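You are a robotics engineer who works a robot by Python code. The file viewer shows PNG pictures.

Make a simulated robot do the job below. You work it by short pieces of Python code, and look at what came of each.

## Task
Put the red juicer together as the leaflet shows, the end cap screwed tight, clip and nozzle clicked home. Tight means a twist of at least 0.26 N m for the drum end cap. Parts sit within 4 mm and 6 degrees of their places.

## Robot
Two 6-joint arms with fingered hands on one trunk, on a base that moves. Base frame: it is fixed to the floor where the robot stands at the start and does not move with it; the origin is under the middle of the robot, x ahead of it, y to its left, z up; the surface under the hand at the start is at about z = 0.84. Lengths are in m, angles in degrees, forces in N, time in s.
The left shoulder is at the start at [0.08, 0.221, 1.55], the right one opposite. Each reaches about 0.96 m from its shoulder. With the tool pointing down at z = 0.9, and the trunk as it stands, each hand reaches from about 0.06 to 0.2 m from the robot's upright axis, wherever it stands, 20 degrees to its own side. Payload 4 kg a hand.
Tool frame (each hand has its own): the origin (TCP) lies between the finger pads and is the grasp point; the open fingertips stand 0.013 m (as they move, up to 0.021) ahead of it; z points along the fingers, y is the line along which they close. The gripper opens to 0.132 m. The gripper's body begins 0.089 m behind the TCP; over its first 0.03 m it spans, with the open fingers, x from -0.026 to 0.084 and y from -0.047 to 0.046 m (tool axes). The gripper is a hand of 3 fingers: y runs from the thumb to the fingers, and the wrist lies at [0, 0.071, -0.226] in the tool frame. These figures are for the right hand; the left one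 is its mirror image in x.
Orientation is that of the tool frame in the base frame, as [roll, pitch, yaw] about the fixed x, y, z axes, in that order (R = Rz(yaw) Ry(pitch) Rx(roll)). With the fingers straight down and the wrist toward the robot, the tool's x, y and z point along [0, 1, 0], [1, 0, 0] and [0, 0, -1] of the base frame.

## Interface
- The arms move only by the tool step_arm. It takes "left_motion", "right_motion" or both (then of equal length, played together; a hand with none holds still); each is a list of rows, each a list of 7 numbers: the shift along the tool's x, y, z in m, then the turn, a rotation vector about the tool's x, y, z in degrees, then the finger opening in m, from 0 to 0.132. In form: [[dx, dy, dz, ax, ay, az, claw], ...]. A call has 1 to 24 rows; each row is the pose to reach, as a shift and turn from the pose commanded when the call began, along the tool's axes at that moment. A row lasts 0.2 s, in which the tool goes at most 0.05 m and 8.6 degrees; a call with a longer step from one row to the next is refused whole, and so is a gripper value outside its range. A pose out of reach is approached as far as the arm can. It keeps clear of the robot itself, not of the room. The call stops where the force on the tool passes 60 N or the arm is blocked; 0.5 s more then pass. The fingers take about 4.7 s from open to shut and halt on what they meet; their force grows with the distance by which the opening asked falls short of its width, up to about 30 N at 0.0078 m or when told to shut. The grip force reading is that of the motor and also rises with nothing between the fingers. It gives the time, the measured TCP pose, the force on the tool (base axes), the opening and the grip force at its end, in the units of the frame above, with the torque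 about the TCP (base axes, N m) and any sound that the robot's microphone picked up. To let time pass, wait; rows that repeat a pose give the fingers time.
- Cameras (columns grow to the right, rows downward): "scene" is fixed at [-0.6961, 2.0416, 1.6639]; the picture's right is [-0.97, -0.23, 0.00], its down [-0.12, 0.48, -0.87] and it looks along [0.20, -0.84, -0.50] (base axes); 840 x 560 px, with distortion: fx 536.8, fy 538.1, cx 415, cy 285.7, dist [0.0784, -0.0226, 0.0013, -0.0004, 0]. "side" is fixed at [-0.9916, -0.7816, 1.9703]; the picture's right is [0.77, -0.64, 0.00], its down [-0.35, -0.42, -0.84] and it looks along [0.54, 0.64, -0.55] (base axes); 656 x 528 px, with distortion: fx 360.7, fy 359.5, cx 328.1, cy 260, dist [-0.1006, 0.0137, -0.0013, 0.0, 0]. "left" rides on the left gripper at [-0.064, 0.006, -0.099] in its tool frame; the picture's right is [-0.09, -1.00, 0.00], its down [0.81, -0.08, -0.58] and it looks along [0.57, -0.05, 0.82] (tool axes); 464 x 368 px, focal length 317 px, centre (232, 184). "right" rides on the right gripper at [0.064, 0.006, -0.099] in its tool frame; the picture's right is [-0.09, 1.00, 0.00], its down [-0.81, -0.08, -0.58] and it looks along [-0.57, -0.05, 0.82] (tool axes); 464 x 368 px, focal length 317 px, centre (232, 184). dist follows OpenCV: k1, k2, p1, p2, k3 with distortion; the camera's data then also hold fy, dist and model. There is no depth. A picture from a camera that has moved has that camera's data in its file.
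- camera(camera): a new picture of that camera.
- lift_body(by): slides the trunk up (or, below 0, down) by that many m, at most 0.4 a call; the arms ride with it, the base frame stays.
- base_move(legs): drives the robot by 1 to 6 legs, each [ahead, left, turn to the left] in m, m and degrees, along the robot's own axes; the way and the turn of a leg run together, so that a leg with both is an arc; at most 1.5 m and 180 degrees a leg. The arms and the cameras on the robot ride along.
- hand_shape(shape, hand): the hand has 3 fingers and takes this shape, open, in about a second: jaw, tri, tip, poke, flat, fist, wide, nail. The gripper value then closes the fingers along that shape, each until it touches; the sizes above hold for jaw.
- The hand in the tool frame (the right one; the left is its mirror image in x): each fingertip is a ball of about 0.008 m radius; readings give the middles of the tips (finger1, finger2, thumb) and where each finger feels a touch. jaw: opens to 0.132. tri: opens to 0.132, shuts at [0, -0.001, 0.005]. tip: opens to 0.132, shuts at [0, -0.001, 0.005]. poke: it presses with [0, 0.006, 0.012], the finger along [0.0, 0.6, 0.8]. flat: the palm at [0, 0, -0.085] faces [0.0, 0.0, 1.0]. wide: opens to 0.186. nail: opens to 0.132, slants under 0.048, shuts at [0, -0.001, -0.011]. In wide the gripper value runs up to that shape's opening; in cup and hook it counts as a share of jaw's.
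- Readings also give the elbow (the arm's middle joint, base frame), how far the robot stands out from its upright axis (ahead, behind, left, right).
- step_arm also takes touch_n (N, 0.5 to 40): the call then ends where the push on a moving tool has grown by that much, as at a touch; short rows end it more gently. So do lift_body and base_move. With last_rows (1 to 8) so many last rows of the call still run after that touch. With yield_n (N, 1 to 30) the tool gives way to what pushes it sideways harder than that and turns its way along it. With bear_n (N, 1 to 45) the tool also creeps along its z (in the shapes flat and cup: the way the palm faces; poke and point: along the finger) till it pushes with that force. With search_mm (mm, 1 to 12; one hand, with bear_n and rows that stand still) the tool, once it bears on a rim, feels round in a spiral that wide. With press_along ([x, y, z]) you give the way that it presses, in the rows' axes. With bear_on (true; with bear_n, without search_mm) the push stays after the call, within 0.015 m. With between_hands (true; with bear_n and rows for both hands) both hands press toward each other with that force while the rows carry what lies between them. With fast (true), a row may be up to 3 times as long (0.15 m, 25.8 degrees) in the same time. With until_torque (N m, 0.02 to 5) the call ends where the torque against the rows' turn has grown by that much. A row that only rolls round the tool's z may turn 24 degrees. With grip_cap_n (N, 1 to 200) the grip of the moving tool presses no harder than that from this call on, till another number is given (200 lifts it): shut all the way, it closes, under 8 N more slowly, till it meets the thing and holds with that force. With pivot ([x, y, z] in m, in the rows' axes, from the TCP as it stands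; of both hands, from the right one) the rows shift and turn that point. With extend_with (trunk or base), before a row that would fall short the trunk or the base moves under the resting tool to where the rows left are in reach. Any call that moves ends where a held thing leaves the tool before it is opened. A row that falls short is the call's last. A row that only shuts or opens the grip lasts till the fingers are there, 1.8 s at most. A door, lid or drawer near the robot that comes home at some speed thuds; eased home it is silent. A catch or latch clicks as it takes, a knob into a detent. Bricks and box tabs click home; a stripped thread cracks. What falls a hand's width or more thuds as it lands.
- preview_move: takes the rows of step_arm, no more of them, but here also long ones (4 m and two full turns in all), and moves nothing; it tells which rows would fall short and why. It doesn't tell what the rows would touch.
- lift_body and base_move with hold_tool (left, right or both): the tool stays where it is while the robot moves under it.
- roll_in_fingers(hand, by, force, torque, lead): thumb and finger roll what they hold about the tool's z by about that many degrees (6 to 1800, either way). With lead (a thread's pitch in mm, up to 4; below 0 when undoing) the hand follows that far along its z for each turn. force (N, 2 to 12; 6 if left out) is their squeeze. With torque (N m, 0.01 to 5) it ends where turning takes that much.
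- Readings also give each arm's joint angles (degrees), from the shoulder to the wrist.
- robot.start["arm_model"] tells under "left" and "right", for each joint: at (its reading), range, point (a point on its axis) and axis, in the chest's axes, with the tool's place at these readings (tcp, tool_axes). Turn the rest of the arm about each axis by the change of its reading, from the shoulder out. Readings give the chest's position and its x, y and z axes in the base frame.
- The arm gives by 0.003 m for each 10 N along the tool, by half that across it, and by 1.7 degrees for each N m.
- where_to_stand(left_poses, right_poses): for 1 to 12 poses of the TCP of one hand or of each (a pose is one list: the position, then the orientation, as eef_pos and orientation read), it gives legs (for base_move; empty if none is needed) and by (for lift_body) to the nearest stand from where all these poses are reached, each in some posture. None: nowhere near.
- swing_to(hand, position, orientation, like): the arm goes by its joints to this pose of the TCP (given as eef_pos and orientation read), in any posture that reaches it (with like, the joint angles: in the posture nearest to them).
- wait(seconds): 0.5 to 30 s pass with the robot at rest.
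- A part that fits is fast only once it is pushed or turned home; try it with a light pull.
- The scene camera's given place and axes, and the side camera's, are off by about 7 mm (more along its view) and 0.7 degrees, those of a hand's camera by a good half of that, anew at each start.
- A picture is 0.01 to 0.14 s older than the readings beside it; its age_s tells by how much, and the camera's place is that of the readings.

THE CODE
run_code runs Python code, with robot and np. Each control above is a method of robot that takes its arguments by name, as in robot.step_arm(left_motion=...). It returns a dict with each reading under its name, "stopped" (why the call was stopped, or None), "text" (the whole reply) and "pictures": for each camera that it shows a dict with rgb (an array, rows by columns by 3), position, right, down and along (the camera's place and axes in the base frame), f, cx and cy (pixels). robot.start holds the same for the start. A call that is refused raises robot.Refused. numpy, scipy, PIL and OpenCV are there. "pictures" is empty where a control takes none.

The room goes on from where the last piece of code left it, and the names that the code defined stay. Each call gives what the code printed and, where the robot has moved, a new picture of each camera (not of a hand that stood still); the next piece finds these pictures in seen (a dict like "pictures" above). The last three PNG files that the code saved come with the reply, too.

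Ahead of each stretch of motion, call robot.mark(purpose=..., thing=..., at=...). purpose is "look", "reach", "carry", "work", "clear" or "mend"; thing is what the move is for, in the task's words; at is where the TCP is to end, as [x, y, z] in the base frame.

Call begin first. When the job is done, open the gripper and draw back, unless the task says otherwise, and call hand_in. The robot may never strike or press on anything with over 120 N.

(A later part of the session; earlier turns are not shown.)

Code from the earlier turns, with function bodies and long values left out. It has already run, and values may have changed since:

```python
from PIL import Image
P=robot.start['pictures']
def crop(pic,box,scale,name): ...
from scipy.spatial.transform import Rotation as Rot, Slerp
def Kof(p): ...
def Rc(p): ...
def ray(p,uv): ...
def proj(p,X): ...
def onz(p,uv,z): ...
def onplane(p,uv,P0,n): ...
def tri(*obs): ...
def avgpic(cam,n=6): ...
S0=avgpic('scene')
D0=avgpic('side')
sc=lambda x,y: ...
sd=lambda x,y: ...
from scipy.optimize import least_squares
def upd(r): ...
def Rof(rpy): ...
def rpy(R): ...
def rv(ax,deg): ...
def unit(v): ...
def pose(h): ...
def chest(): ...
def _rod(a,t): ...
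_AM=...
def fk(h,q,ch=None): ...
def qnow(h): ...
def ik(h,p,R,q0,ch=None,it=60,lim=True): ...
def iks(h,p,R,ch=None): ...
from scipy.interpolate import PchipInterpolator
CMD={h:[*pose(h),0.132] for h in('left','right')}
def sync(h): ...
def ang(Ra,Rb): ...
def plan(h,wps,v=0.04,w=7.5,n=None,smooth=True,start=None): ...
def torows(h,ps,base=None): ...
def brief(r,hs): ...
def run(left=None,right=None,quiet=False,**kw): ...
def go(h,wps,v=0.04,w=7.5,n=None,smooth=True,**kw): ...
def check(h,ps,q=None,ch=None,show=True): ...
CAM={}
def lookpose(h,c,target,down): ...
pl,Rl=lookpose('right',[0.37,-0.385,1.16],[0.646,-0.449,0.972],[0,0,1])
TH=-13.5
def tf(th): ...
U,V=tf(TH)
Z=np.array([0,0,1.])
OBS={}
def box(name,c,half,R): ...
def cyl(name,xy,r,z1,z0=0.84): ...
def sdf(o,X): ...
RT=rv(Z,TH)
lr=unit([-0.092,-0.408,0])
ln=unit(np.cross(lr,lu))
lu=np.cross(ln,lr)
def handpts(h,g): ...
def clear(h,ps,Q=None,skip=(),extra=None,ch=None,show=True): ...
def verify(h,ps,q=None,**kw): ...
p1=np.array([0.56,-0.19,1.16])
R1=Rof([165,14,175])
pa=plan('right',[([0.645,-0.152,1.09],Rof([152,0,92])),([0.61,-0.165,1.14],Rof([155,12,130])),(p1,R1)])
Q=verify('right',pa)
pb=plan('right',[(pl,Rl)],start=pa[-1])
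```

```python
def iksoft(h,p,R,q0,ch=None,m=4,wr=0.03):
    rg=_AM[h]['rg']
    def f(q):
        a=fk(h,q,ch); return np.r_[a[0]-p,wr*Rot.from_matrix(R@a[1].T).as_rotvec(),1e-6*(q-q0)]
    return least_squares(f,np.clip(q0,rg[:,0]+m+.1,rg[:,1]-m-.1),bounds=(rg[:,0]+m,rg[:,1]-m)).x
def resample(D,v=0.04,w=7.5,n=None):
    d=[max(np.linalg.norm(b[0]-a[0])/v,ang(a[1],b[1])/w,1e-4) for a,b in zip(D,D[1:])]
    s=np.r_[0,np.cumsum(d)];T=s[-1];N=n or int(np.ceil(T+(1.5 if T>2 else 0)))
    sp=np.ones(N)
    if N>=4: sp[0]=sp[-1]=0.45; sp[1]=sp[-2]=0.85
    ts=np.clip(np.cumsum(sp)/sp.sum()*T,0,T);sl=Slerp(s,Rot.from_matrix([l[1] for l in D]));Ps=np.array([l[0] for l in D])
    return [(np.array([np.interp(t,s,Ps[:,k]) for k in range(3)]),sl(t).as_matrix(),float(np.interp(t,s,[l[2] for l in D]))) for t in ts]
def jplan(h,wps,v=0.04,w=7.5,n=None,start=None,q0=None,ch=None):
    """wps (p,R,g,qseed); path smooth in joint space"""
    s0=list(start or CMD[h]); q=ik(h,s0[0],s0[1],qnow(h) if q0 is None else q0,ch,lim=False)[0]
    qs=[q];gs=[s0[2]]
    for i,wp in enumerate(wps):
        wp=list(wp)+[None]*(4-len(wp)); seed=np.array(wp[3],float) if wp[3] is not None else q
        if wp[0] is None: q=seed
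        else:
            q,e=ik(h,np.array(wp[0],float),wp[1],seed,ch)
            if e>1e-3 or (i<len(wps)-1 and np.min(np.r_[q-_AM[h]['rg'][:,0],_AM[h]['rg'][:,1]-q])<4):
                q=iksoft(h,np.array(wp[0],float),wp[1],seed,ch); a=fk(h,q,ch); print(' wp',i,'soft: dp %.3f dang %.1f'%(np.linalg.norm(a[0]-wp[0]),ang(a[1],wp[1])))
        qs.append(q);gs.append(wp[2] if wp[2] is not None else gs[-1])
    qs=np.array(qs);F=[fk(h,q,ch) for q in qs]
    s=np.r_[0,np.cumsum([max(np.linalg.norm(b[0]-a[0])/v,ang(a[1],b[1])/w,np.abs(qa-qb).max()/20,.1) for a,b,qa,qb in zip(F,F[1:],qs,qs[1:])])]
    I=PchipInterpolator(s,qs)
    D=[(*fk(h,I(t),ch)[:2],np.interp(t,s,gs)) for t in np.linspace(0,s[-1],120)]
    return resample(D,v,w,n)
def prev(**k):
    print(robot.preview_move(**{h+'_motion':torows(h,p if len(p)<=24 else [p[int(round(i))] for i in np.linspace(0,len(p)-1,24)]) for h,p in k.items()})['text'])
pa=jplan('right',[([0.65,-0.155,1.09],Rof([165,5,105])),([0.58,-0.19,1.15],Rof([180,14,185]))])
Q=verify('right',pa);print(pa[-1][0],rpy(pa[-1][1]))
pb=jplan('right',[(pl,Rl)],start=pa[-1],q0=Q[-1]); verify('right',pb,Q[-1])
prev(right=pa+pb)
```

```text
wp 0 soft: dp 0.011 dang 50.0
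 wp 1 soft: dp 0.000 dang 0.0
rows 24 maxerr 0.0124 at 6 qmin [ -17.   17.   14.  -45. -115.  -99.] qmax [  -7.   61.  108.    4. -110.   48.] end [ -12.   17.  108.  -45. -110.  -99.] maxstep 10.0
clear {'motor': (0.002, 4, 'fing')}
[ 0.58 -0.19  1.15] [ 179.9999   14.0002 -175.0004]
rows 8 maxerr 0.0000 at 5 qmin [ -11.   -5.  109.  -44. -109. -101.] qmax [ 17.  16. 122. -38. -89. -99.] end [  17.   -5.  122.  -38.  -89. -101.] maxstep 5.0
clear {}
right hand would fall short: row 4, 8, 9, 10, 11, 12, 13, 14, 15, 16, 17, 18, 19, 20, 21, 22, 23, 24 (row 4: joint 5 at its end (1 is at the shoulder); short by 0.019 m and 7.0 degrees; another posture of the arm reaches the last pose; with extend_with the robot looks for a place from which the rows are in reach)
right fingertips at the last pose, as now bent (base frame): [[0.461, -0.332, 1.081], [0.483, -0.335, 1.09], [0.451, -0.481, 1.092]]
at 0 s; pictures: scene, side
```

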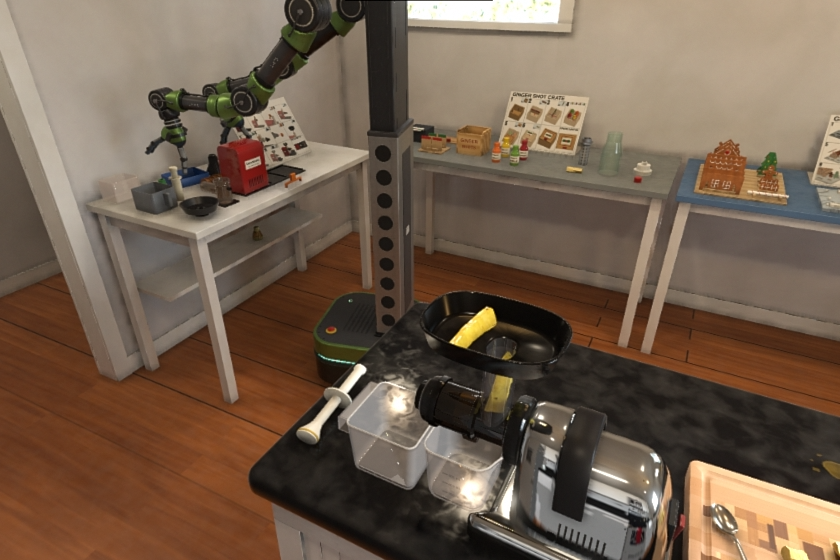

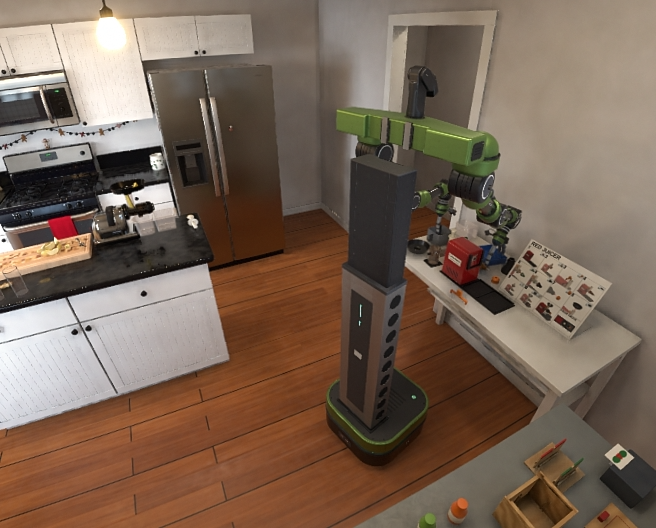

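```python
from scipy.interpolate import BSpline
def fkv(h,Q,ch):
    m=_AM[h];c,C=ch;n=len(Q)
    R=np.tile(np.eye(3),(n,1,1));t=np.zeros((n,3));pts=[]
    for i in range(6):
        pts.append(R@m['pt'][i]+t)
        a=m['ax'][i];K=np.array([[0,-a[2],a[1]],[a[2],0,-a[0]],[-a[1],a[0],0]]);th=np.radians(Q[:,i]-m['at'][i])[:,None,None]
        Ri=np.eye(3)+np.sin(th)*K+(1-np.cos(th))*(K@K)
        t=t+np.einsum('nij,nj->ni',R,m['pt'][i]-Ri@m['pt'][i]);R=R@Ri
    return c+(R@m['tcp']+t)@C.T,C@R@m['R'],c+np.stack(pts,1)@C.T
def armspheres(h,Q,gs,ch,extra=None):
    p,R,pts=fkv(h,Q,ch)
    S=np.array([handpts(h,g) if extra is None else np.r_[handpts(h,g),extra] for g in gs]) if np.ndim(gs)==1 else gs
    X=p[:,None]+np.einsum('nij,nkj->nki',R,S[:,:,:3])
    A=np.stack([pts[:,4]]+[pts[:,3]+(pts[:,4]-pts[:,3])*t for t in np.linspace(0,.8,5)]+[pts[:,2]],1)
    return p,R,np.concatenate([X,A],1),np.r_[S[0,:,3],.06,[.05]*5,.07],S
def other(h): return 'left' if h=='right' else 'right'
def oplan(h,p1,R1,g1=None,seed=None,v=0.04,w=7.5,n=None,start=None,q0=None,ch=None,extra=None,skip=(),margin=0.035,nc=7,up=0.0,oq=None,gspan=(0,1)):
    ch=ch or chest();s0=list(start or CMD[h]);g1=s0[2] if g1 is None else g1
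    qa=ik(h,s0[0],s0[1],qnow(h) if q0 is None else q0,ch,lim=False)[0]
    qb,e=ik(h,np.array(p1,float),R1,qa if seed is None else seed,ch)
    if e>1e-3:
        c=iks(h,p1,R1,ch); assert c,'unreachable'; qb=min(c,key=lambda x:np.abs(x-qa).sum())
    kn=np.r_[[0]*3,np.linspace(0,1,nc-2),[1]*3];gre=np.array([kn[i+1:i+4].mean() for i in range(nc)])
    gf=lambda t:np.interp(t,gspan,[s0[2],g1])
    ts=np.linspace(0,1,33);B=BSpline.design_matrix(ts,kn,3).toarray();C0=qa+gre[:,None]*(qb-qa);rg=_AM[h]['rg']
    _,_,X,rad,S=armspheres(h,B@C0,gf(ts),ch,extra)
    ob=[o for k,o in OBS.items() if k not in skip]
    _,_,XO,rO,_=armspheres(other(h),np.array([qnow(other(h)) if oq is None else oq]),np.array([CMD[other(h)][2]]),ch);XO=XO[0][[0,1,2,9,11,21,22,23,25,26,27,28,29,30,31,32,33]];rO=rO[[0,1,2,9,11,21,22,23,25,26,27,28,29,30,31,32,33]]
    def dist(X):
        D=[(sdf(o,X.reshape(-1,3)).reshape(X.shape[:2])-rad).min(1) for o in ob]
        D.append((np.linalg.norm(X[:,:,None]-XO,axis=3)-rad[:,None]-rO).min((1,2))-0.015); return np.array(D).T
    d=dist(X); need=np.minimum(margin,np.minimum(d[0]+ts[:,None]*0.15,d[-1]+(1-ts[:,None])*0.15))
    lm=lambda q:np.minimum(q-rg[:,0],rg[:,1]-q)
    nl=np.minimum(6,np.minimum(lm(qa)+ts[:,None]*50,lm(qb)+(1-ts[:,None])*50))
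    def f(x):
        C=C0.copy();C[1:-1]+=x.reshape(-1,6);Q=B@C
        p,R,X,_,_=armspheres(h,Q,S,ch)
        return np.r_[np.diff(p,axis=0).ravel()*3,np.diff(R,axis=0).ravel()*0.5,np.diff(Q,axis=0).ravel()*0.004,np.diff(p,2,axis=0).ravel()*6,np.maximum(need-dist(X),0).ravel()*8,np.maximum(nl-lm(Q),0).ravel()*0.03]
    x0=np.zeros((nc-2,6))
    if up:
        for i in range(1,nc-1):
            a=fk(h,C0[i],ch); x0[i-1]=iksoft(h,a[0]+[0,0,up*min(1,2*np.sin(np.pi*gre[i]))],a[1],C0[i],ch,wr=0.1)-C0[i]
    sol=least_squares(f,x0.ravel(),max_nfev=40,x_scale=10.,diff_step=None)
    C=C0.copy();C[1:-1]+=sol.x.reshape(-1,6);tt=np.linspace(0,1,150);Q=BSpline.design_matrix(tt,kn,3).toarray()@C
    p,R,_=fkv(h,Q,ch);out=resample(list(zip(p,R,gf(tt))),v,w,n);out[-1]=(np.array(p1,float),R1,g1)
    verify(h,out,qa,ch=ch,extra=extra,skip=skip);oplan.q=qb
    do=dist(armspheres(h,B@C,S,ch)[2])[:,-1].min()+0.015
    if do<0.08: print('  other arm',round(do,3))
    return out
import time;t0=time.time()
pa=oplan('right',pl,Rl);print(time.time()-t0)
for p,R,g in pa[::2]: print(p,rpy(R).round(0),'cam',p+R@CAM['right'][0],(R@CAM['right'][1])[:,2])
prev(right=pa)
```

```text
rows 15 maxerr 0.0001 at 5 qmin [  -5.   -5.   17.  -40. -110. -101.] qmax [ 17.  54. 122.   3. -89.   2.] end [  17.   -5.  122.  -38.  -89. -101.] maxstep 12.0
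clear {'motor': (0.016, 0, 'body'), 'leaflet': (0.034, 7, 'fing')}
1.3825223445892334
[ 0.6478 -0.1598  0.9888] [179.  -1.  93.] cam [ 0.6488 -0.0971  1.0883] [-0.0109 -0.5594 -0.8288]
[ 0.6695 -0.1936  0.9933] [175.  -2. 106.] cam [ 0.65   -0.1364  1.0942] [ 0.1676 -0.5139 -0.8413]
[ 0.6745 -0.2183  0.9905] [171.   1. 119.] cam [ 0.634  -0.166   1.0878] [ 0.3515 -0.4701 -0.8096]
[ 0.6528 -0.2395  0.9911] [169.   6. 132.] cam [ 0.5929 -0.1928  1.0809] [ 0.52   -0.4194 -0.7441]
[ 0.6024 -0.2784  1.0132] [171.  12. 145.] cam [ 0.528  -0.2385  1.0952] [ 0.6464 -0.3569 -0.6744]
[ 0.5511 -0.3281  1.0426] [174.  16. 154.] cam [ 0.4691 -0.2944  1.12  ] [ 0.7126 -0.3001 -0.6341]
[ 0.4981 -0.3761  1.0721] [178.  19. 166.] cam [ 0.4085 -0.3496  1.1435] [ 0.7791 -0.2335 -0.5818]
[ 0.4635 -0.4065  1.0919] [-178.   21.  173.] cam [ 0.37  -0.385  1.16 ] [ 0.8117 -0.1882 -0.5529]
every row is in reach
right fingertips at the last pose, as now bent (base frame): [[0.461, -0.332, 1.081], [0.483, -0.335, 1.09], [0.451, -0.481, 1.092]]
at 0 s; pictures: scene, side
```

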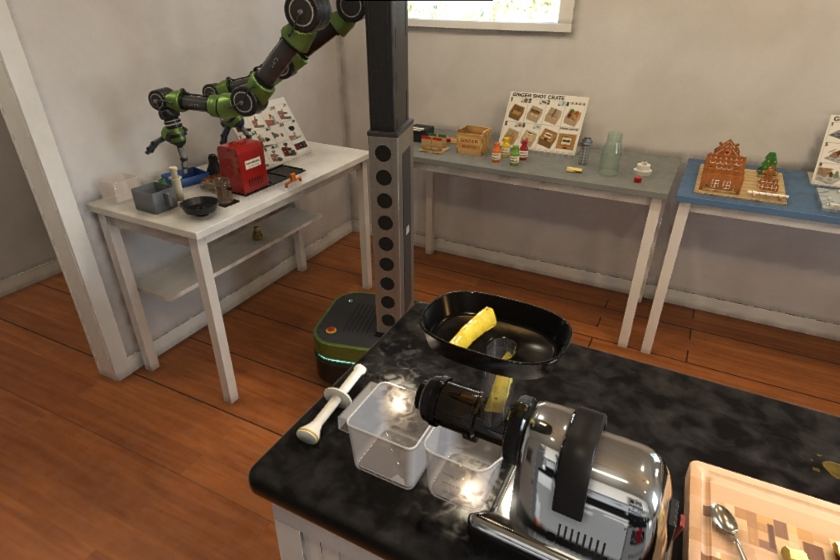

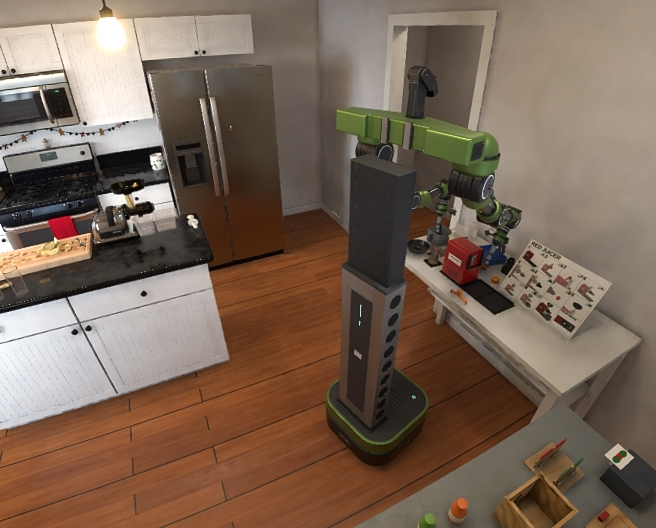

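```python
print(onz(P['right'],(207,166),0.84))
R0p=avgpic('right',4);L0p=avgpic('left',4)
robot.mark(purpose='look',thing='leaflet',at=list(map(float,pl)))
r=run(right=pa)
print(r['text'])
R1p=avgpic('right',6)
def show(pic,name,box=None,scale=3,rot=0,gain=1.0,gamma=1.0):
    im=Image.fromarray((np.clip(pic['rgb']/255.*gain,0,1)**gamma*255).astype(np.uint8))
    if box: im=im.crop(box)
    im=im.resize((int(im.width*scale),int(im.height*scale)),Image.BICUBIC)
    if rot: im=im.rotate(rot,expand=True)
    im.save(name)
show(R1p,'a.png',scale=3.5,rot=180,gain=1.3)
```

```text
[ 0.6088 -0.234   0.84  ]
right p [ 0.4595 -0.4068  1.094 ] o [-177.8   21.   172.6] F [ 0.6 -0.2  0.3] M [-0.03  0.02 -0.02] w 0.1321 gf 0.0 q [  17.   -5.  124.  -38.  -90. -102.]
  t 4.2 stopped None {"right joints allow a turn about the tool's z of": [30.0, -60.0]}
time: 4.2
left_eef_pos: [0.7287, 0.2209, 1.0184]
left_orientation: [151.5, 0.1, 90.1]
left_wrist_force: [-0.5, -0.8, -1.1]
left_moment: [0.03, 0.02, -0.01]
left_width: 0.1318
left_grip_force: 0.0
left_shape: jaw
left_fingertips: [[-0.0115, 0.0735, 0.005], [0.0119, 0.0739, 0.0043], [0.0004, -0.0744, 0.0041]]
left_joint angles: [0.0, 36.9, 0.0, 56.0, 0.0, -104.3, 0.0]
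left_elbow: [0.3369, 0.2218, 1.2775]
right_eef_pos: [0.4595, -0.4068, 1.094]
right_orientation: [-177.8, 21.0, 172.6]
right_wrist_force: [0.6, -0.2, 0.3]
right_moment: [-0.03, 0.02, -0.02]
right_width: 0.1321
right_grip_force: 0.0
right_shape: jaw
right_fingertips: [[0.0117, 0.0736, 0.0051], [-0.0121, 0.0736, 0.0047], [0.0002, -0.0753, 0.0036]]
right_joint angles: [17.4, -5.2, 0.0, 123.7, -37.9, -89.8, -101.7]
right_elbow: [0.0839, -0.2242, 1.1723]
right joints allow a turn about the tool's z of: [30.0, -60.0]
trunk travel left (down, up): [-0.802, 0.038]
robot x, y, heading: [-0.0018, 0.0018, -0.2]
stands out: [0.807, 0.29, 0.292, 0.493]
chest position: [0.0031, -0.0006, 1.5501]
chest axes: [[1.0, 0.0, -0.0025], [0.0, 1.0, 0.0002], [0.0025, -0.0002, 1.0]]
at 4 s; pictures: scene, right, side, a.png
```

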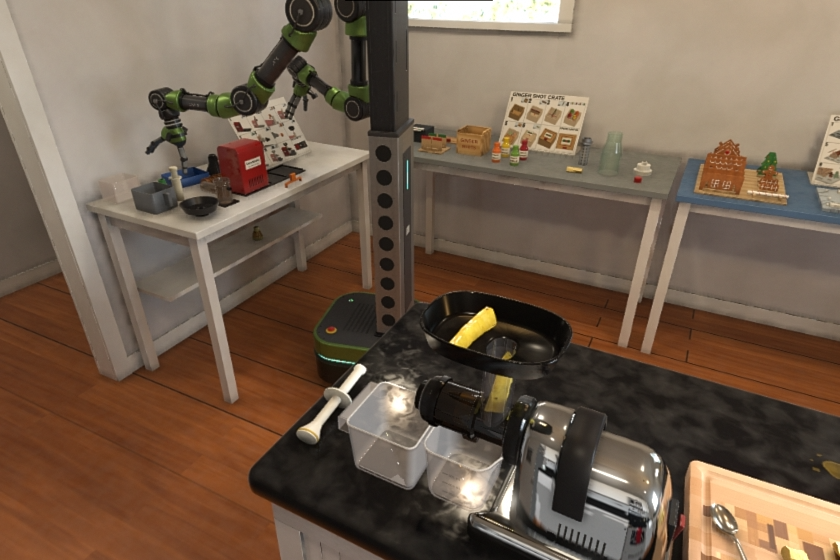

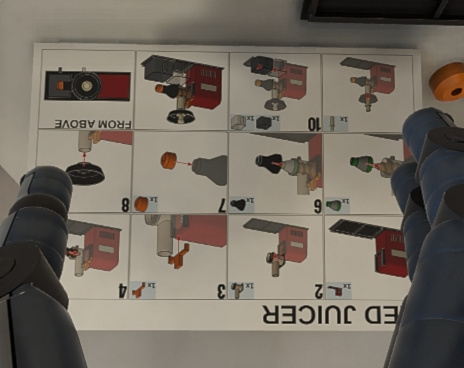

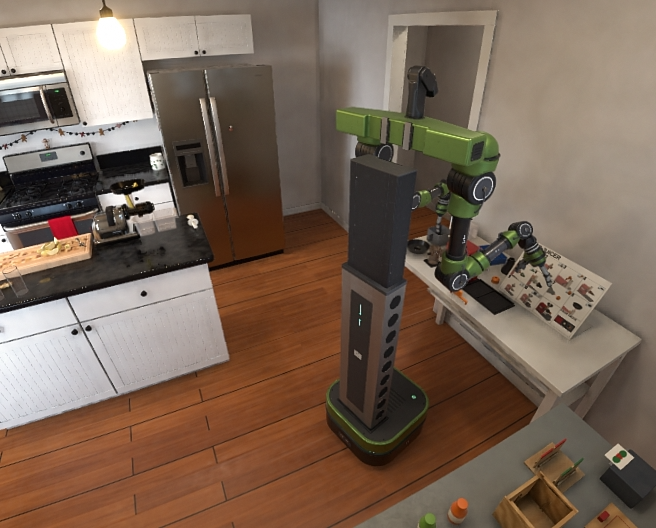

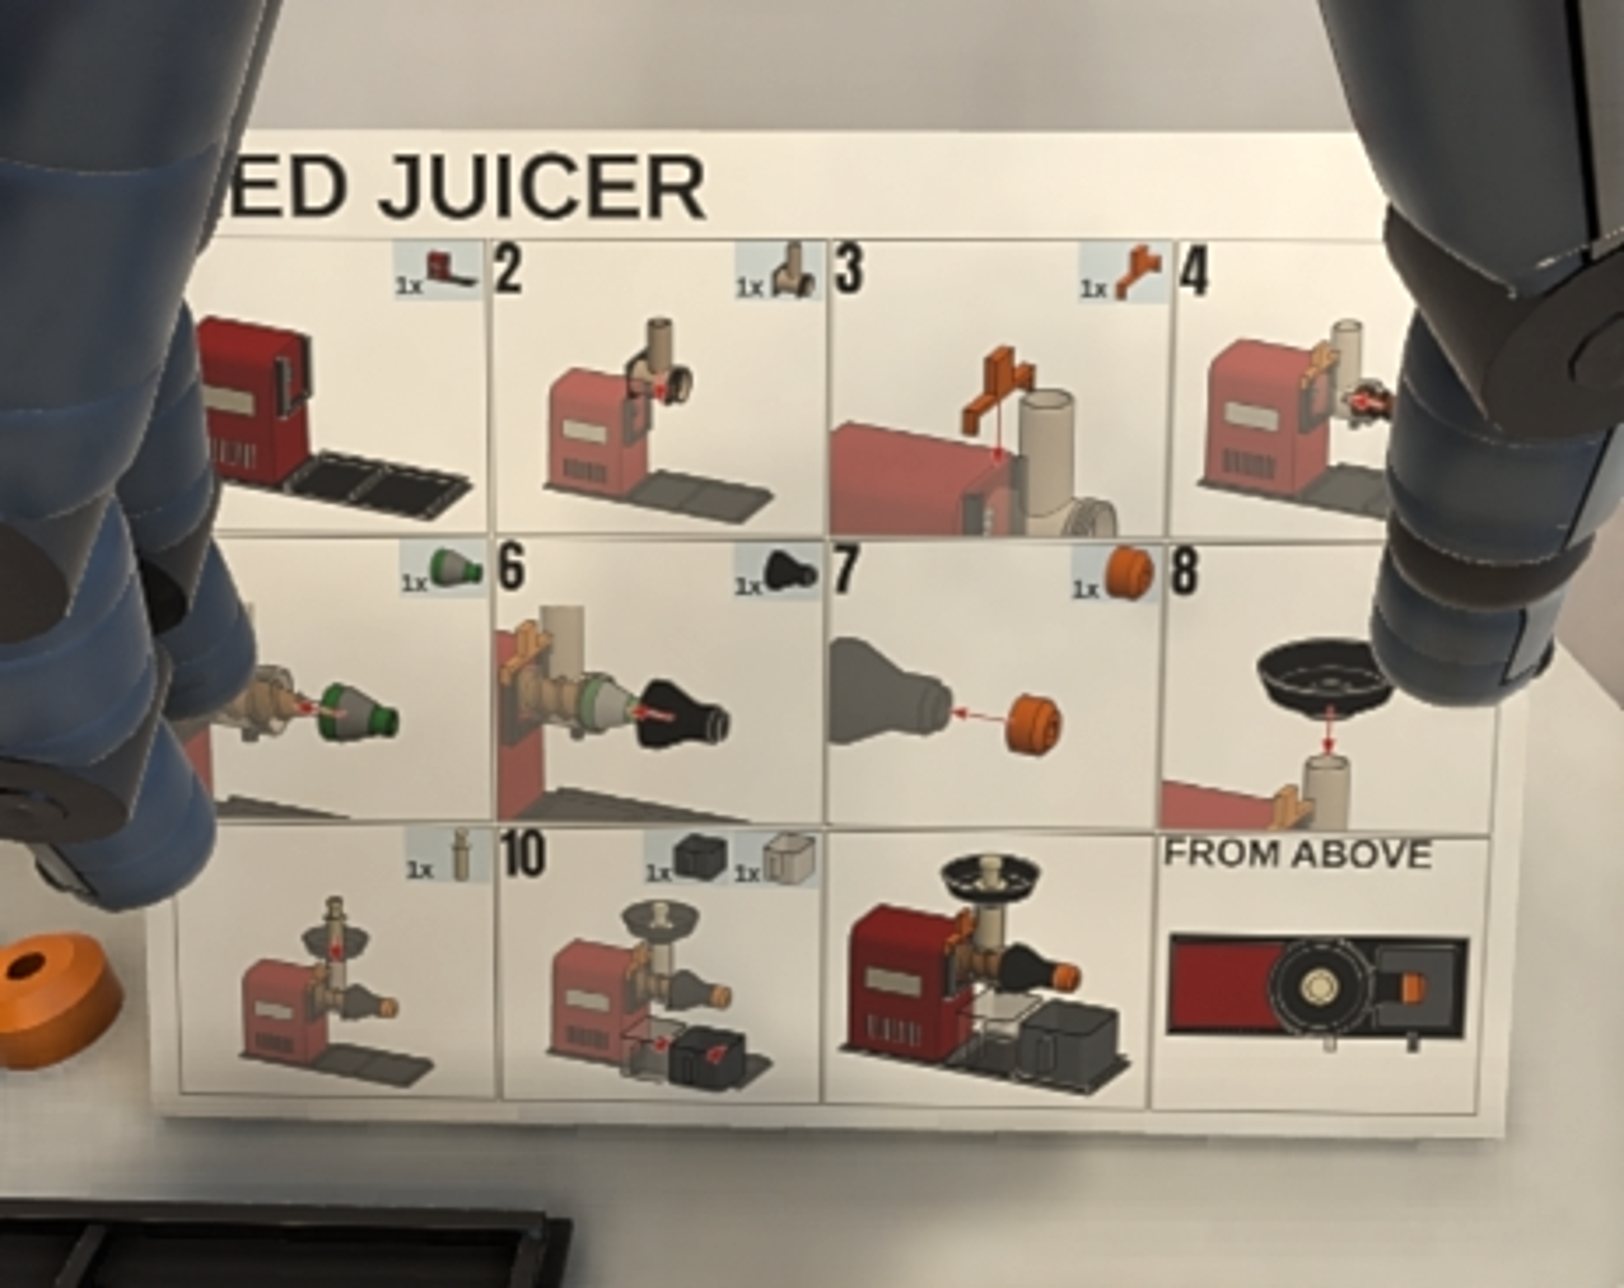

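```python
show(R1p,'a.png',(55,205,325,305),6.5,180,1.3)
show(R1p,'b.png',(35,45,325,135),6.5,180,1.4,0.8)
show(R1p,'c.png',(130,125,410,220),6.5,180,1.3,0.9)
```

```text
at 4 s; pictures: a.png, b.png, c.png
```

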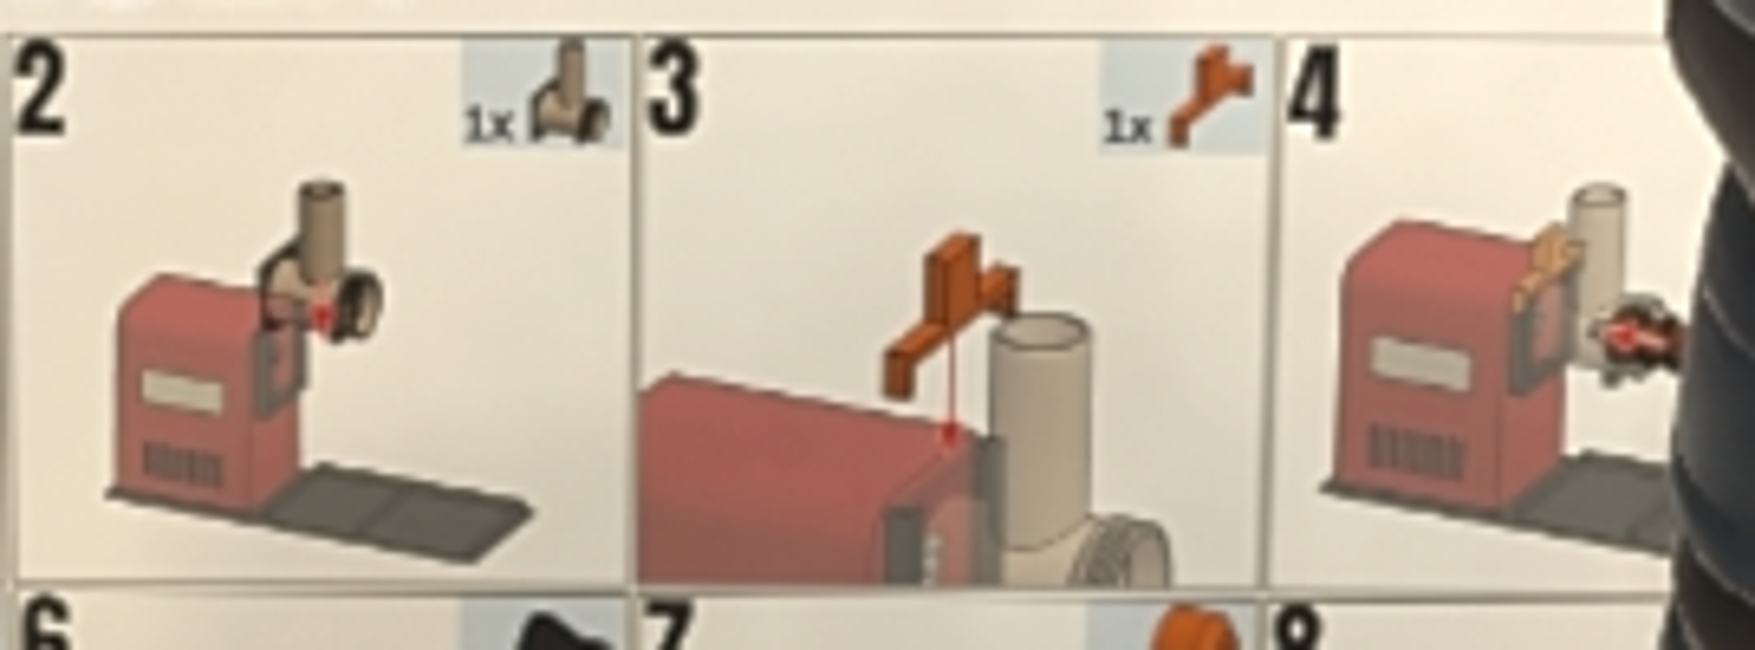

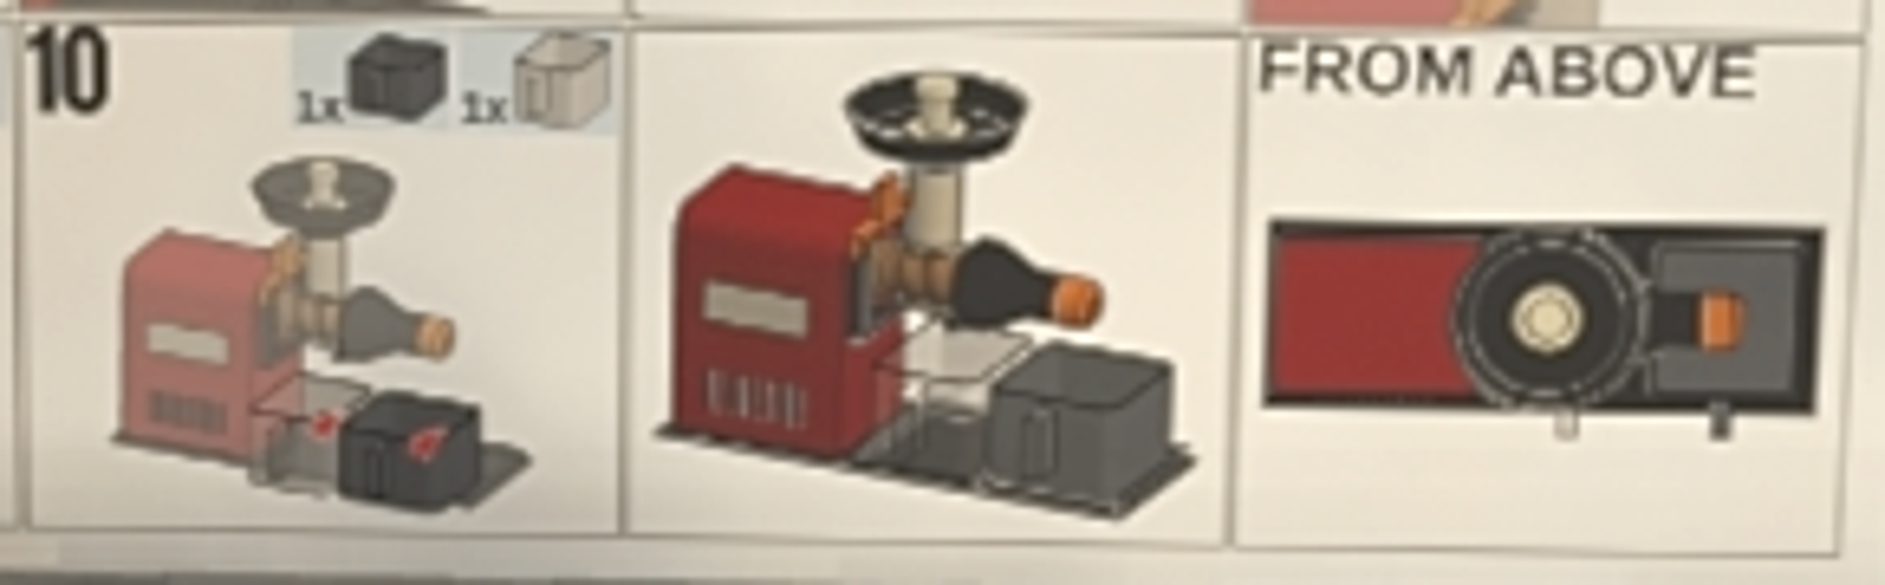

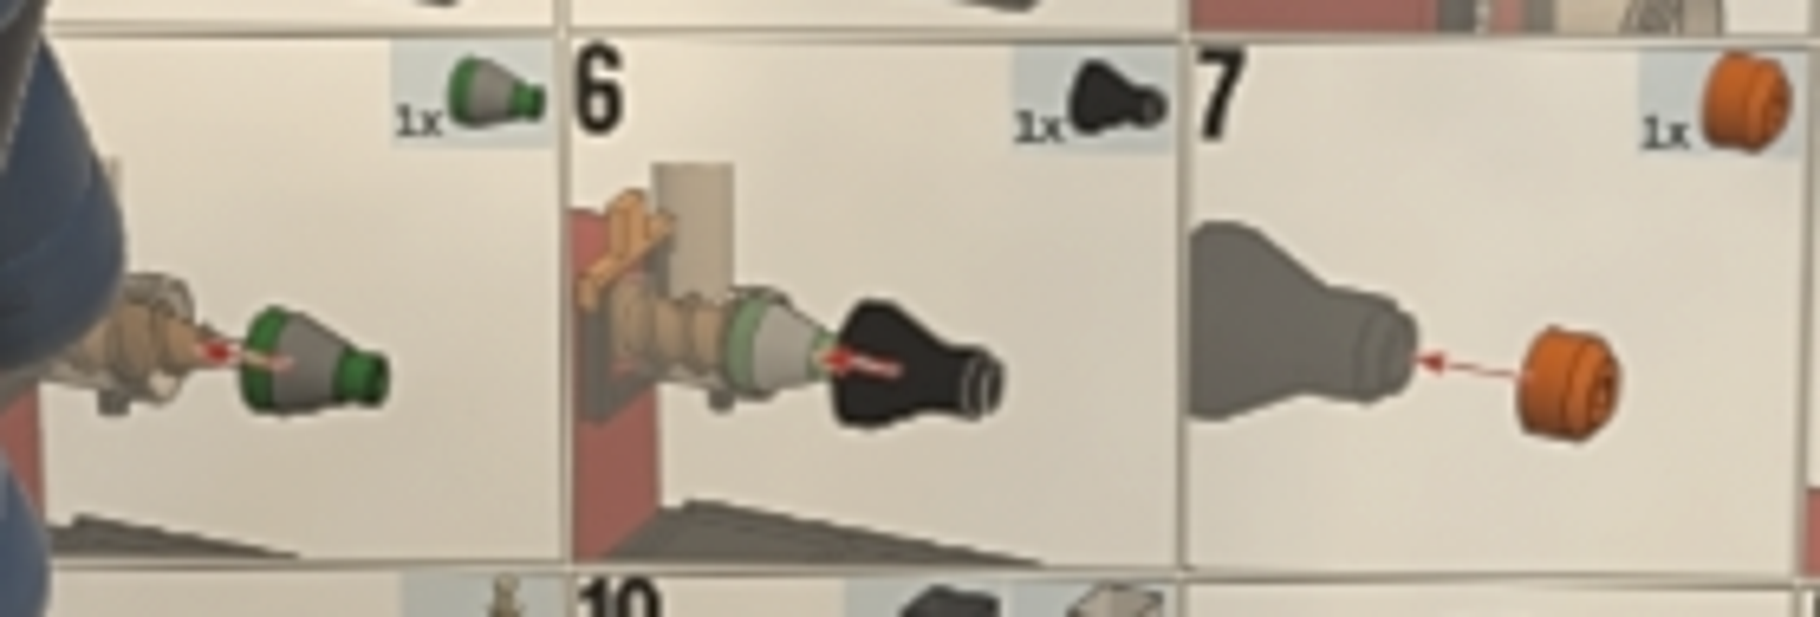

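```python
S1=avgpic('scene',10);D1=avgpic('side',10)
show(D1,'a.png',(400,210,530,315),11,0,1.3,0.85)
show(S1,'b.png',(150,130,310,225),10,0,1.2,0.85)
print('grey table',[onz(S1,uv,0.84).round(2) for uv in [(412,160),(665,197),(681,156)]],[onz(D1,uv,0.84).round(2) for uv in [(562,405),(360,527),(655,480)]])
print(tri((S1,(497,143)),(D1,(460,503))))
print('legs',[onz(S1,uv,0).round(2) for uv in [(231,402),(152,369),(301,270)]])
print('base',[onz(D1,uv,0.25).round(2) for uv in [(327,400),(378,445),(428,403)]])
```

```text
grey table [array([-0.04, -0.61,  0.84]), array([-1.21, -0.33,  0.84]), array([-1.37, -0.97,  0.84])] [array([ 0.15, -0.75,  0.84]), array([-0.68, -0.55,  0.84]), array([ 0.09, -1.09,  0.84])]
(array([-0.461 , -0.6988,  0.9292]), array([0.002, 0.002]))
legs [array([ 0.54,  0.43, -0.  ]), array([1.03, 0.31, 0.  ]), array([ 0.76, -0.8 ,  0.  ])]
base [array([-0.22,  0.16,  0.25]), array([-0.19, -0.21,  0.25]), array([ 0.19, -0.22,  0.25])]
at 4 s; pictures: a.png, b.png
```

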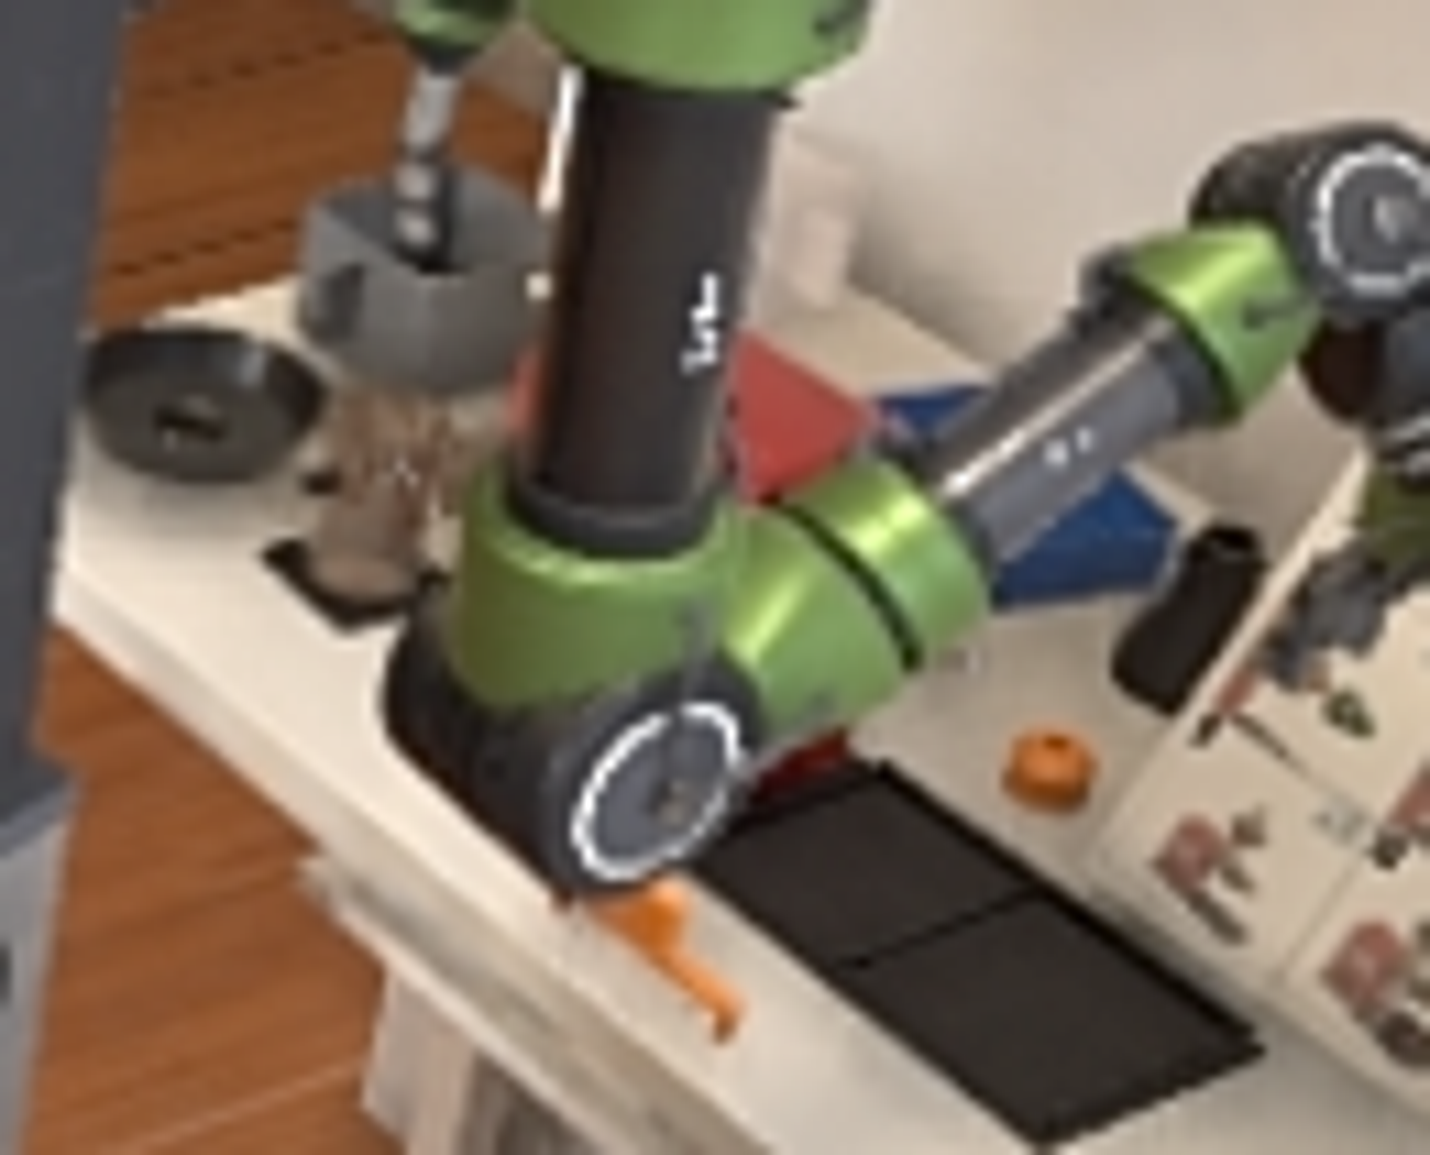

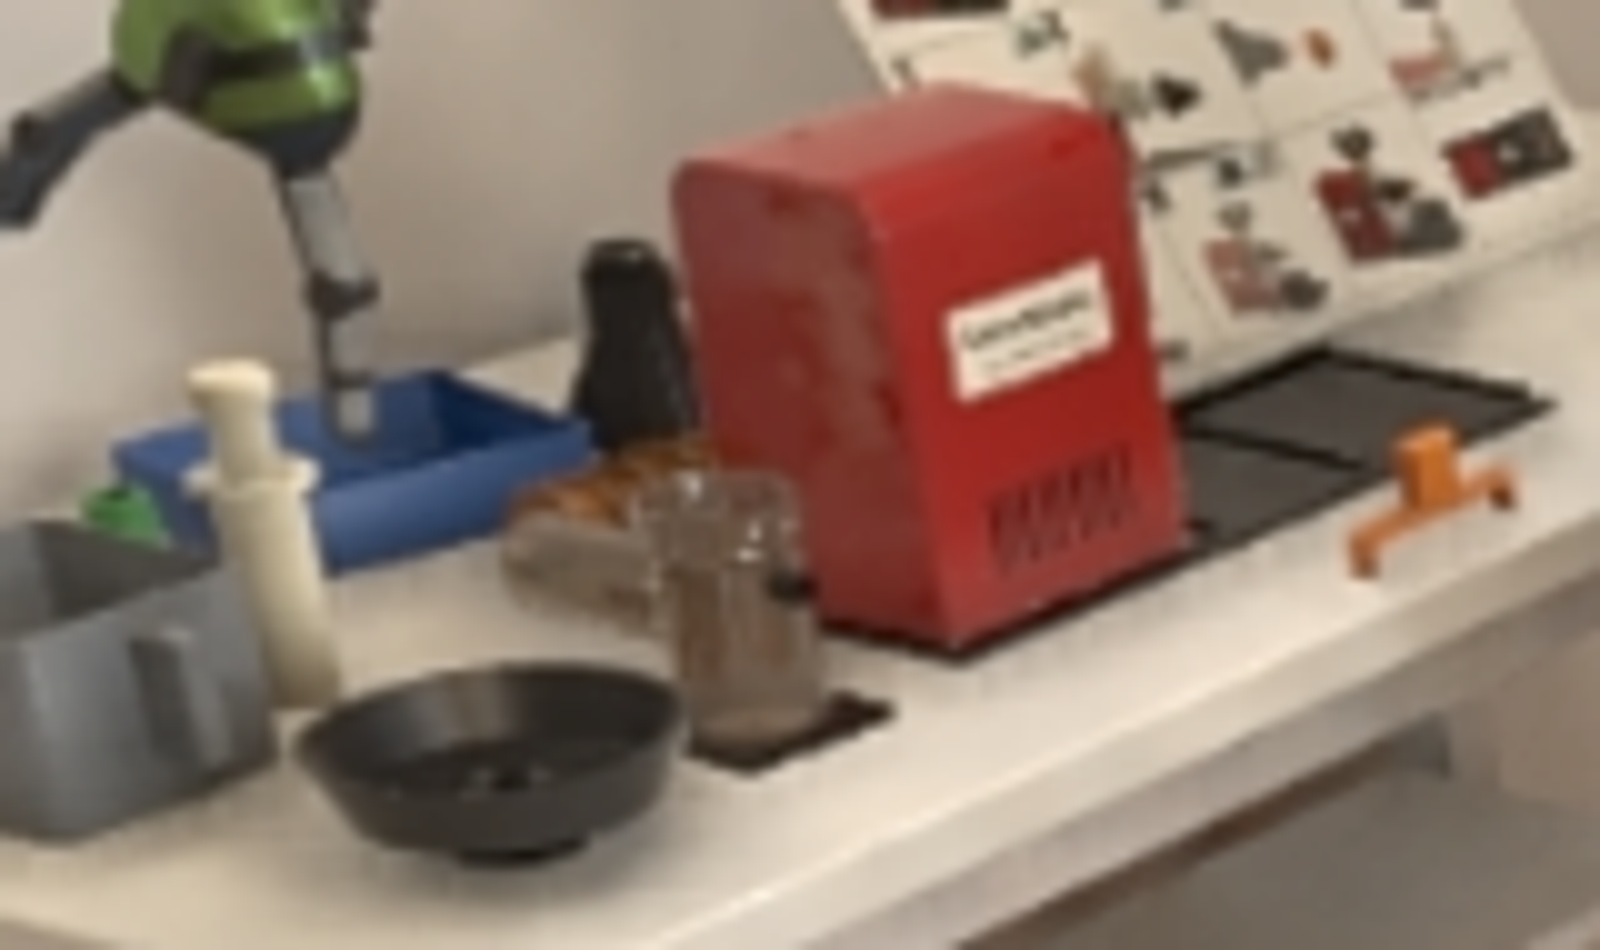

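```python
def Rzy(z,y): z=unit(z); y=np.array(y,float); y=unit(y-z*(y@z)); return np.array([np.cross(y,z),y,z]).T
def chat(x,y,th,z=1.55): return np.array([x+0.005,y,z]),rv(Z,th)
def marg(h,q): rg=_AM[h]['rg']; return np.min(np.r_[q-rg[:,0],rg[:,1]-q])
def best(h,p,R,ch=None,neg=True):
    c=[q for q in iks(h,p,R,ch) if (q[4]<0 or not neg)]
    return max(c,key=lambda q:marg(h,q)).round(0) if c else None
F0=np.array([0.555,-0.1,1.0])
Rd=np.array([V,Z,U]).T@np.array([U,V,Z])
for h in('right','left'):
  for yaw in (167,187,207,227,-13,-33,-53):
    for phi in(0,15):
        Rp=rv(U,phi)@Rof([180,0,yaw]); pp=np.array([0.572,0.157,0.91])
        Rf=Rd@Rp
        print(h,yaw,phi,best(h,pp,Rp),best(h,pp+[0,0,.08],Rp),'|',best(h,F0+0.07*U+0.09*Z,Rf),best(h,F0+0.07*U,Rf),'|',best(h,F0+0.07*U+.09*Z,Rf,chat(0.0,-0.25,0)))
```

```text
right 167 0 None None | [ 24.  -0.  82.  95. -61. 170.] [ 24.   6.  58. 104. -64. 151.] | [-17.  -3.  85. 112. -22. 157.]
right 167 15 None None | [ 23.   3.  68. 113. -65. 162.] [ 23.  17.  29. 121. -76. 139.] | [-18.   1.  70. 149. -35. 130.]
right 187 0 None None | [ 24.   2.  76. 110. -67. 144.] [ 24.  10.  48. 117. -74. 125.] | [-16.  -1.  79. 138. -33. 116.]
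right 187 15 None [-47.  55.  12. -41. -92. -37.] | [ 22.   6.  60. 127. -73. 137.] None | [-18.   4.  62. 160. -51. 104.]
right 207 0 None [-44.  57.  12. -38. -84. -64.] | [ 23.   5.  68. 121. -78. 121.] [ 23.  18.  31. 123. -90. 101.] | [-15.   2.  72. 145. -50.  94.]
right 207 15 None [-48.  43.  36. -50. -91. -60.] | [ 20.  11.  50. 137. -87. 115.] None | [-18.   9.  52. 162. -69.  86.]
right 227 0 None [-44.  43.  40. -40. -82. -87.] | [ 23.  10.  59. 126. -92. 102.] None | [-14.   6.  64. 144. -66.  78.]
right 227 15 None [-49.  36.  47. -54. -82. -78.] | [  20.   18.   36.  140. -103.   95.] None | [-17.  15.  40. 159. -87.  70.]
right -13 0 [-33.  37.  36.  37. -48. 117.] [-33.  31.  59.  30. -63. 129.] | None None | [  -8.   19.   58.   85. -108.  -15.]
right -13 15 [-38.  27.  51.  23. -41. 123.] [-37.  24.  70.  18. -55. 130.] | None None | [  -9.   27.   34.   91. -112.  -38.]
right -33 0 [-35.  33.  43.  22. -40. 146.] [-35.  29.  64.  17. -56. 153.] | None None | [  -8.   20.   51.   97. -109.   -0.]
right -33 15 [-40.  25.  54.   4. -32. 155.] [-40.  22.  72.   3. -47. 156.] | None None | None
right -53 0 None None | None None | [  -9.   20.   48.  109. -108.   15.]
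right -53 15 [ -42.   25.   53.  -25.  -31. -163.] [ -42.   22.   71.  -18.  -45. -172.] | None None | None
left 167 0 [  1.  22.  60.  39. -93.  75.] [   1.   20.   76.   40. -104.   84.] | None None | [ -45.   19.   57.  -92.  -82. -166.]
left 167 15 [  2.  12.  73.  43. -86.  66.] [  2.  11.  88.  43. -96.  75.] | None None | [ -45.   25.   36. -105.  -87. -160.]
left 187 0 [  1.  17.  67.  40. -82.  91.] [  1.  16.  82.  40. -93. 100.] | None None | [ -45.   22.   48. -104.  -88. -143.]
left 187 15 [  3.   8.  77.  46. -74.  80.] [  3.   7.  92.  44. -83.  90.] | None None | None
left 207 0 [ -0.  13.  73.  38. -70. 109.] [ -0.  13.  87.  35. -81. 117.] | None None | [ -44.   28.   34. -113. -100. -120.]
left 207 15 [  2.   5.  81.  47. -60.  96.] [  2.   4.  95.  42. -70. 106.] | None None | None
left 227 0 [ -2.  10.  77.  30. -59. 130.] [ -2.  10.  91.  27. -71. 137.] | None None | None
left 227 15 [ -0.   2.  84.  41. -46. 116.] [ -0.   1.  98.  35. -57. 126.] | None None | None
left -13 0 [-15.  19.  64. -40. -87. -84.] [-15.  18.  80. -40. -98. -93.] | None None | None
left -13 15 [-16.   9.  77. -42. -78. -76.] [-16.   9.  91. -40. -88. -85.] | None None | None
left -33 0 [ -15.   15.   71.  -39.  -75. -101.] [ -15.   14.   85.  -38.  -86. -110.] | None None | None
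left -33 15 [-15.   6.  81. -43. -65. -91.] [ -15.    5.   95.  -40.  -75. -101.] | None None | None
left -53 0 [ -14.   11.   76.  -34.  -64. -121.] [ -14.   11.   90.  -31.  -75. -128.] | None None | None
left -53 15 [ -14.    3.   83.  -40.  -51. -109.] [ -14.    2.   98.  -34.  -61. -119.] | None None | None
at 4 s; pictures: none, as the robot has not moved
```

```python
def lookopts(h,c,t,ch=None,step=20,pr=True):
    a=unit(np.array(t)-c);d0=unit(np.cross(a,np.cross(a,Z+1e-3*V)));out={}
    for r_ in range(-180,180,step):
        p,R=lookpose(h,c,t,rv(a,r_)@d0);q=best(h,p,R,ch)
        if q is not None:
            cl=clear(h,[(p,R,CMD[h][2])],[q],ch=ch,show=False);k=min(cl,key=lambda k:cl[k][0]);out[r_]=(p,R,q)
            if pr: print(r_,p.round(3),rpy(R).round(0),q,k,cl[k])
    return out
a=lookopts('right',np.array([0.45,-0.25,1.19]),[0.545,-0.10,1.01]);print()
b=lookopts('left',np.array([0.70,0.37,1.22]),[0.74,0.15,0.84])
```

```text
-180 [ 0.493 -0.182  1.104] [-179.    9. -117.] [  -7.   -2.  124.  -15.  -83. -146.] motor (0.078, 0, 'fing')
-160 [ 0.492 -0.182  1.104] [ 167.    9. -134.] [  -4.    5.  118.  -14.  -99. -136.] motor (0.07, 0, 'fing')
-140 [ 0.491 -0.181  1.104] [ 153.    4. -149.] [  -0.   11.  111.  -10. -111. -125.] motor (0.069, 0, 'fing')
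20 [ 0.497 -0.179  1.109] [-143.  -75.    8.] [  28.   -4.   95.   87. -113.   14.] motor (0.069, 0, 'fing')
40 [ 0.497 -0.18   1.108] [-126.  -63.  -22.] [ 27. -11. 102.  92. -99.  29.] motor (0.069, 0, 'fing')
60 [ 0.498 -0.181  1.108] [-125.  -49.  -37.] [ 24. -18. 110.  93. -80.  43.] motor (0.076, 0, 'fing')
80 [ 0.497 -0.182  1.107] [-129.  -35.  -49.] [ 17. -23. 117.  89. -59.  59.] motor (0.082, 0, 'fing')
100 [ 0.497 -0.183  1.106] [-135.  -22.  -61.] [  8. -25. 123.  72. -37.  88.] motor (0.086, 0, 'fing')
120 [ 0.496 -0.183  1.105] [-143.  -10.  -73.] [ -1. -23. 128.  28. -31. 142.] motor (0.088, 0, 'fing')
160 [ 0.494 -0.183  1.104] [-165.    6. -101.] [  -8.  -10.  128.  -13.  -65. -158.] motor (0.09, 0, 'fing')

-160 [0.711 0.315 1.116] [-171.    7. -101.] [ 10.  26.  86.  13. -64. 155.] pusher (0.161, 0, 'fing')
-140 [0.712 0.315 1.116] [-162.   12. -117.] [ 14.  22.  89.  33. -61. 130.] pusher (0.16, 0, 'fing')
-120 [0.714 0.314 1.116] [-154.   19. -132.] [ 19.  21.  87.  53. -65. 103.] jug (0.156, 0, 'fing')
-100 [0.715 0.313 1.117] [-149.   28. -147.] [ 23.  23.  80.  69. -76.  79.] jug (0.147, 0, 'fing')
-80 [0.716 0.312 1.118] [-146.   38. -163.] [ 26.  28.  68.  77. -90.  57.] jug (0.142, 0, 'fing')
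-60 [0.716 0.31  1.119] [-146.   48.  179.] [  27.   37.   49.   78. -105.   35.] jug (0.143, 0, 'fing')
140 [0.706 0.313 1.116] [160.   8. -52.] [   6.   52.   44.  -17.  -83. -150.] jug (0.148, 0, 'fing')
160 [0.708 0.314 1.116] [169.   5. -69.] [   6.   41.   64.  -12.  -79. -166.] jug (0.159, 0, 'fing')
at 4 s; pictures: none, as the robot has not moved
```

```python
pR=oplan('right',a[60][0],a[60][1],seed=a[60][2],margin=0.06)
pL=oplan('left',b[-120][0],b[-120][1],seed=b[-120][2],margin=0.06,n=len(pR))
prev(left=pL,right=pR)
```

```text
rows 28 maxerr 0.0000 at 4 qmin [  17.  -18.  110.  -37. -109.  -99.] qmax [ 30.  -3. 122.  93. -80.  43.] end [ 24. -18. 110.  93. -80.  43.] maxstep 6.0
clear {}
rows 28 maxerr 0.0000 at 25 qmin [   1.   21.   53.    1. -104.    2.] qmax [ 19.  38.  87.  54. -65. 103.] end [ 19.  21.  87.  53. -65. 103.] maxstep 4.0
clear {}
right hand would fall short: row 22 (row 22: joint 5 at its end (1 is at the shoulder); short by 0.014 m and 314.0 degrees; another posture of the arm reaches the last pose; with extend_with the robot looks for a place from which the rows are in reach)
left fingertips at the last pose, as now bent (base frame): [[0.68, 0.375, 1.088], [0.664, 0.358, 1.08], [0.757, 0.26, 1.145]]
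right fingertips at the last pose, as now bent (base frame): [[0.515, -0.245, 1.076], [0.503, -0.235, 1.058], [0.487, -0.117, 1.147]]
at 4 s; pictures: scene, side
```

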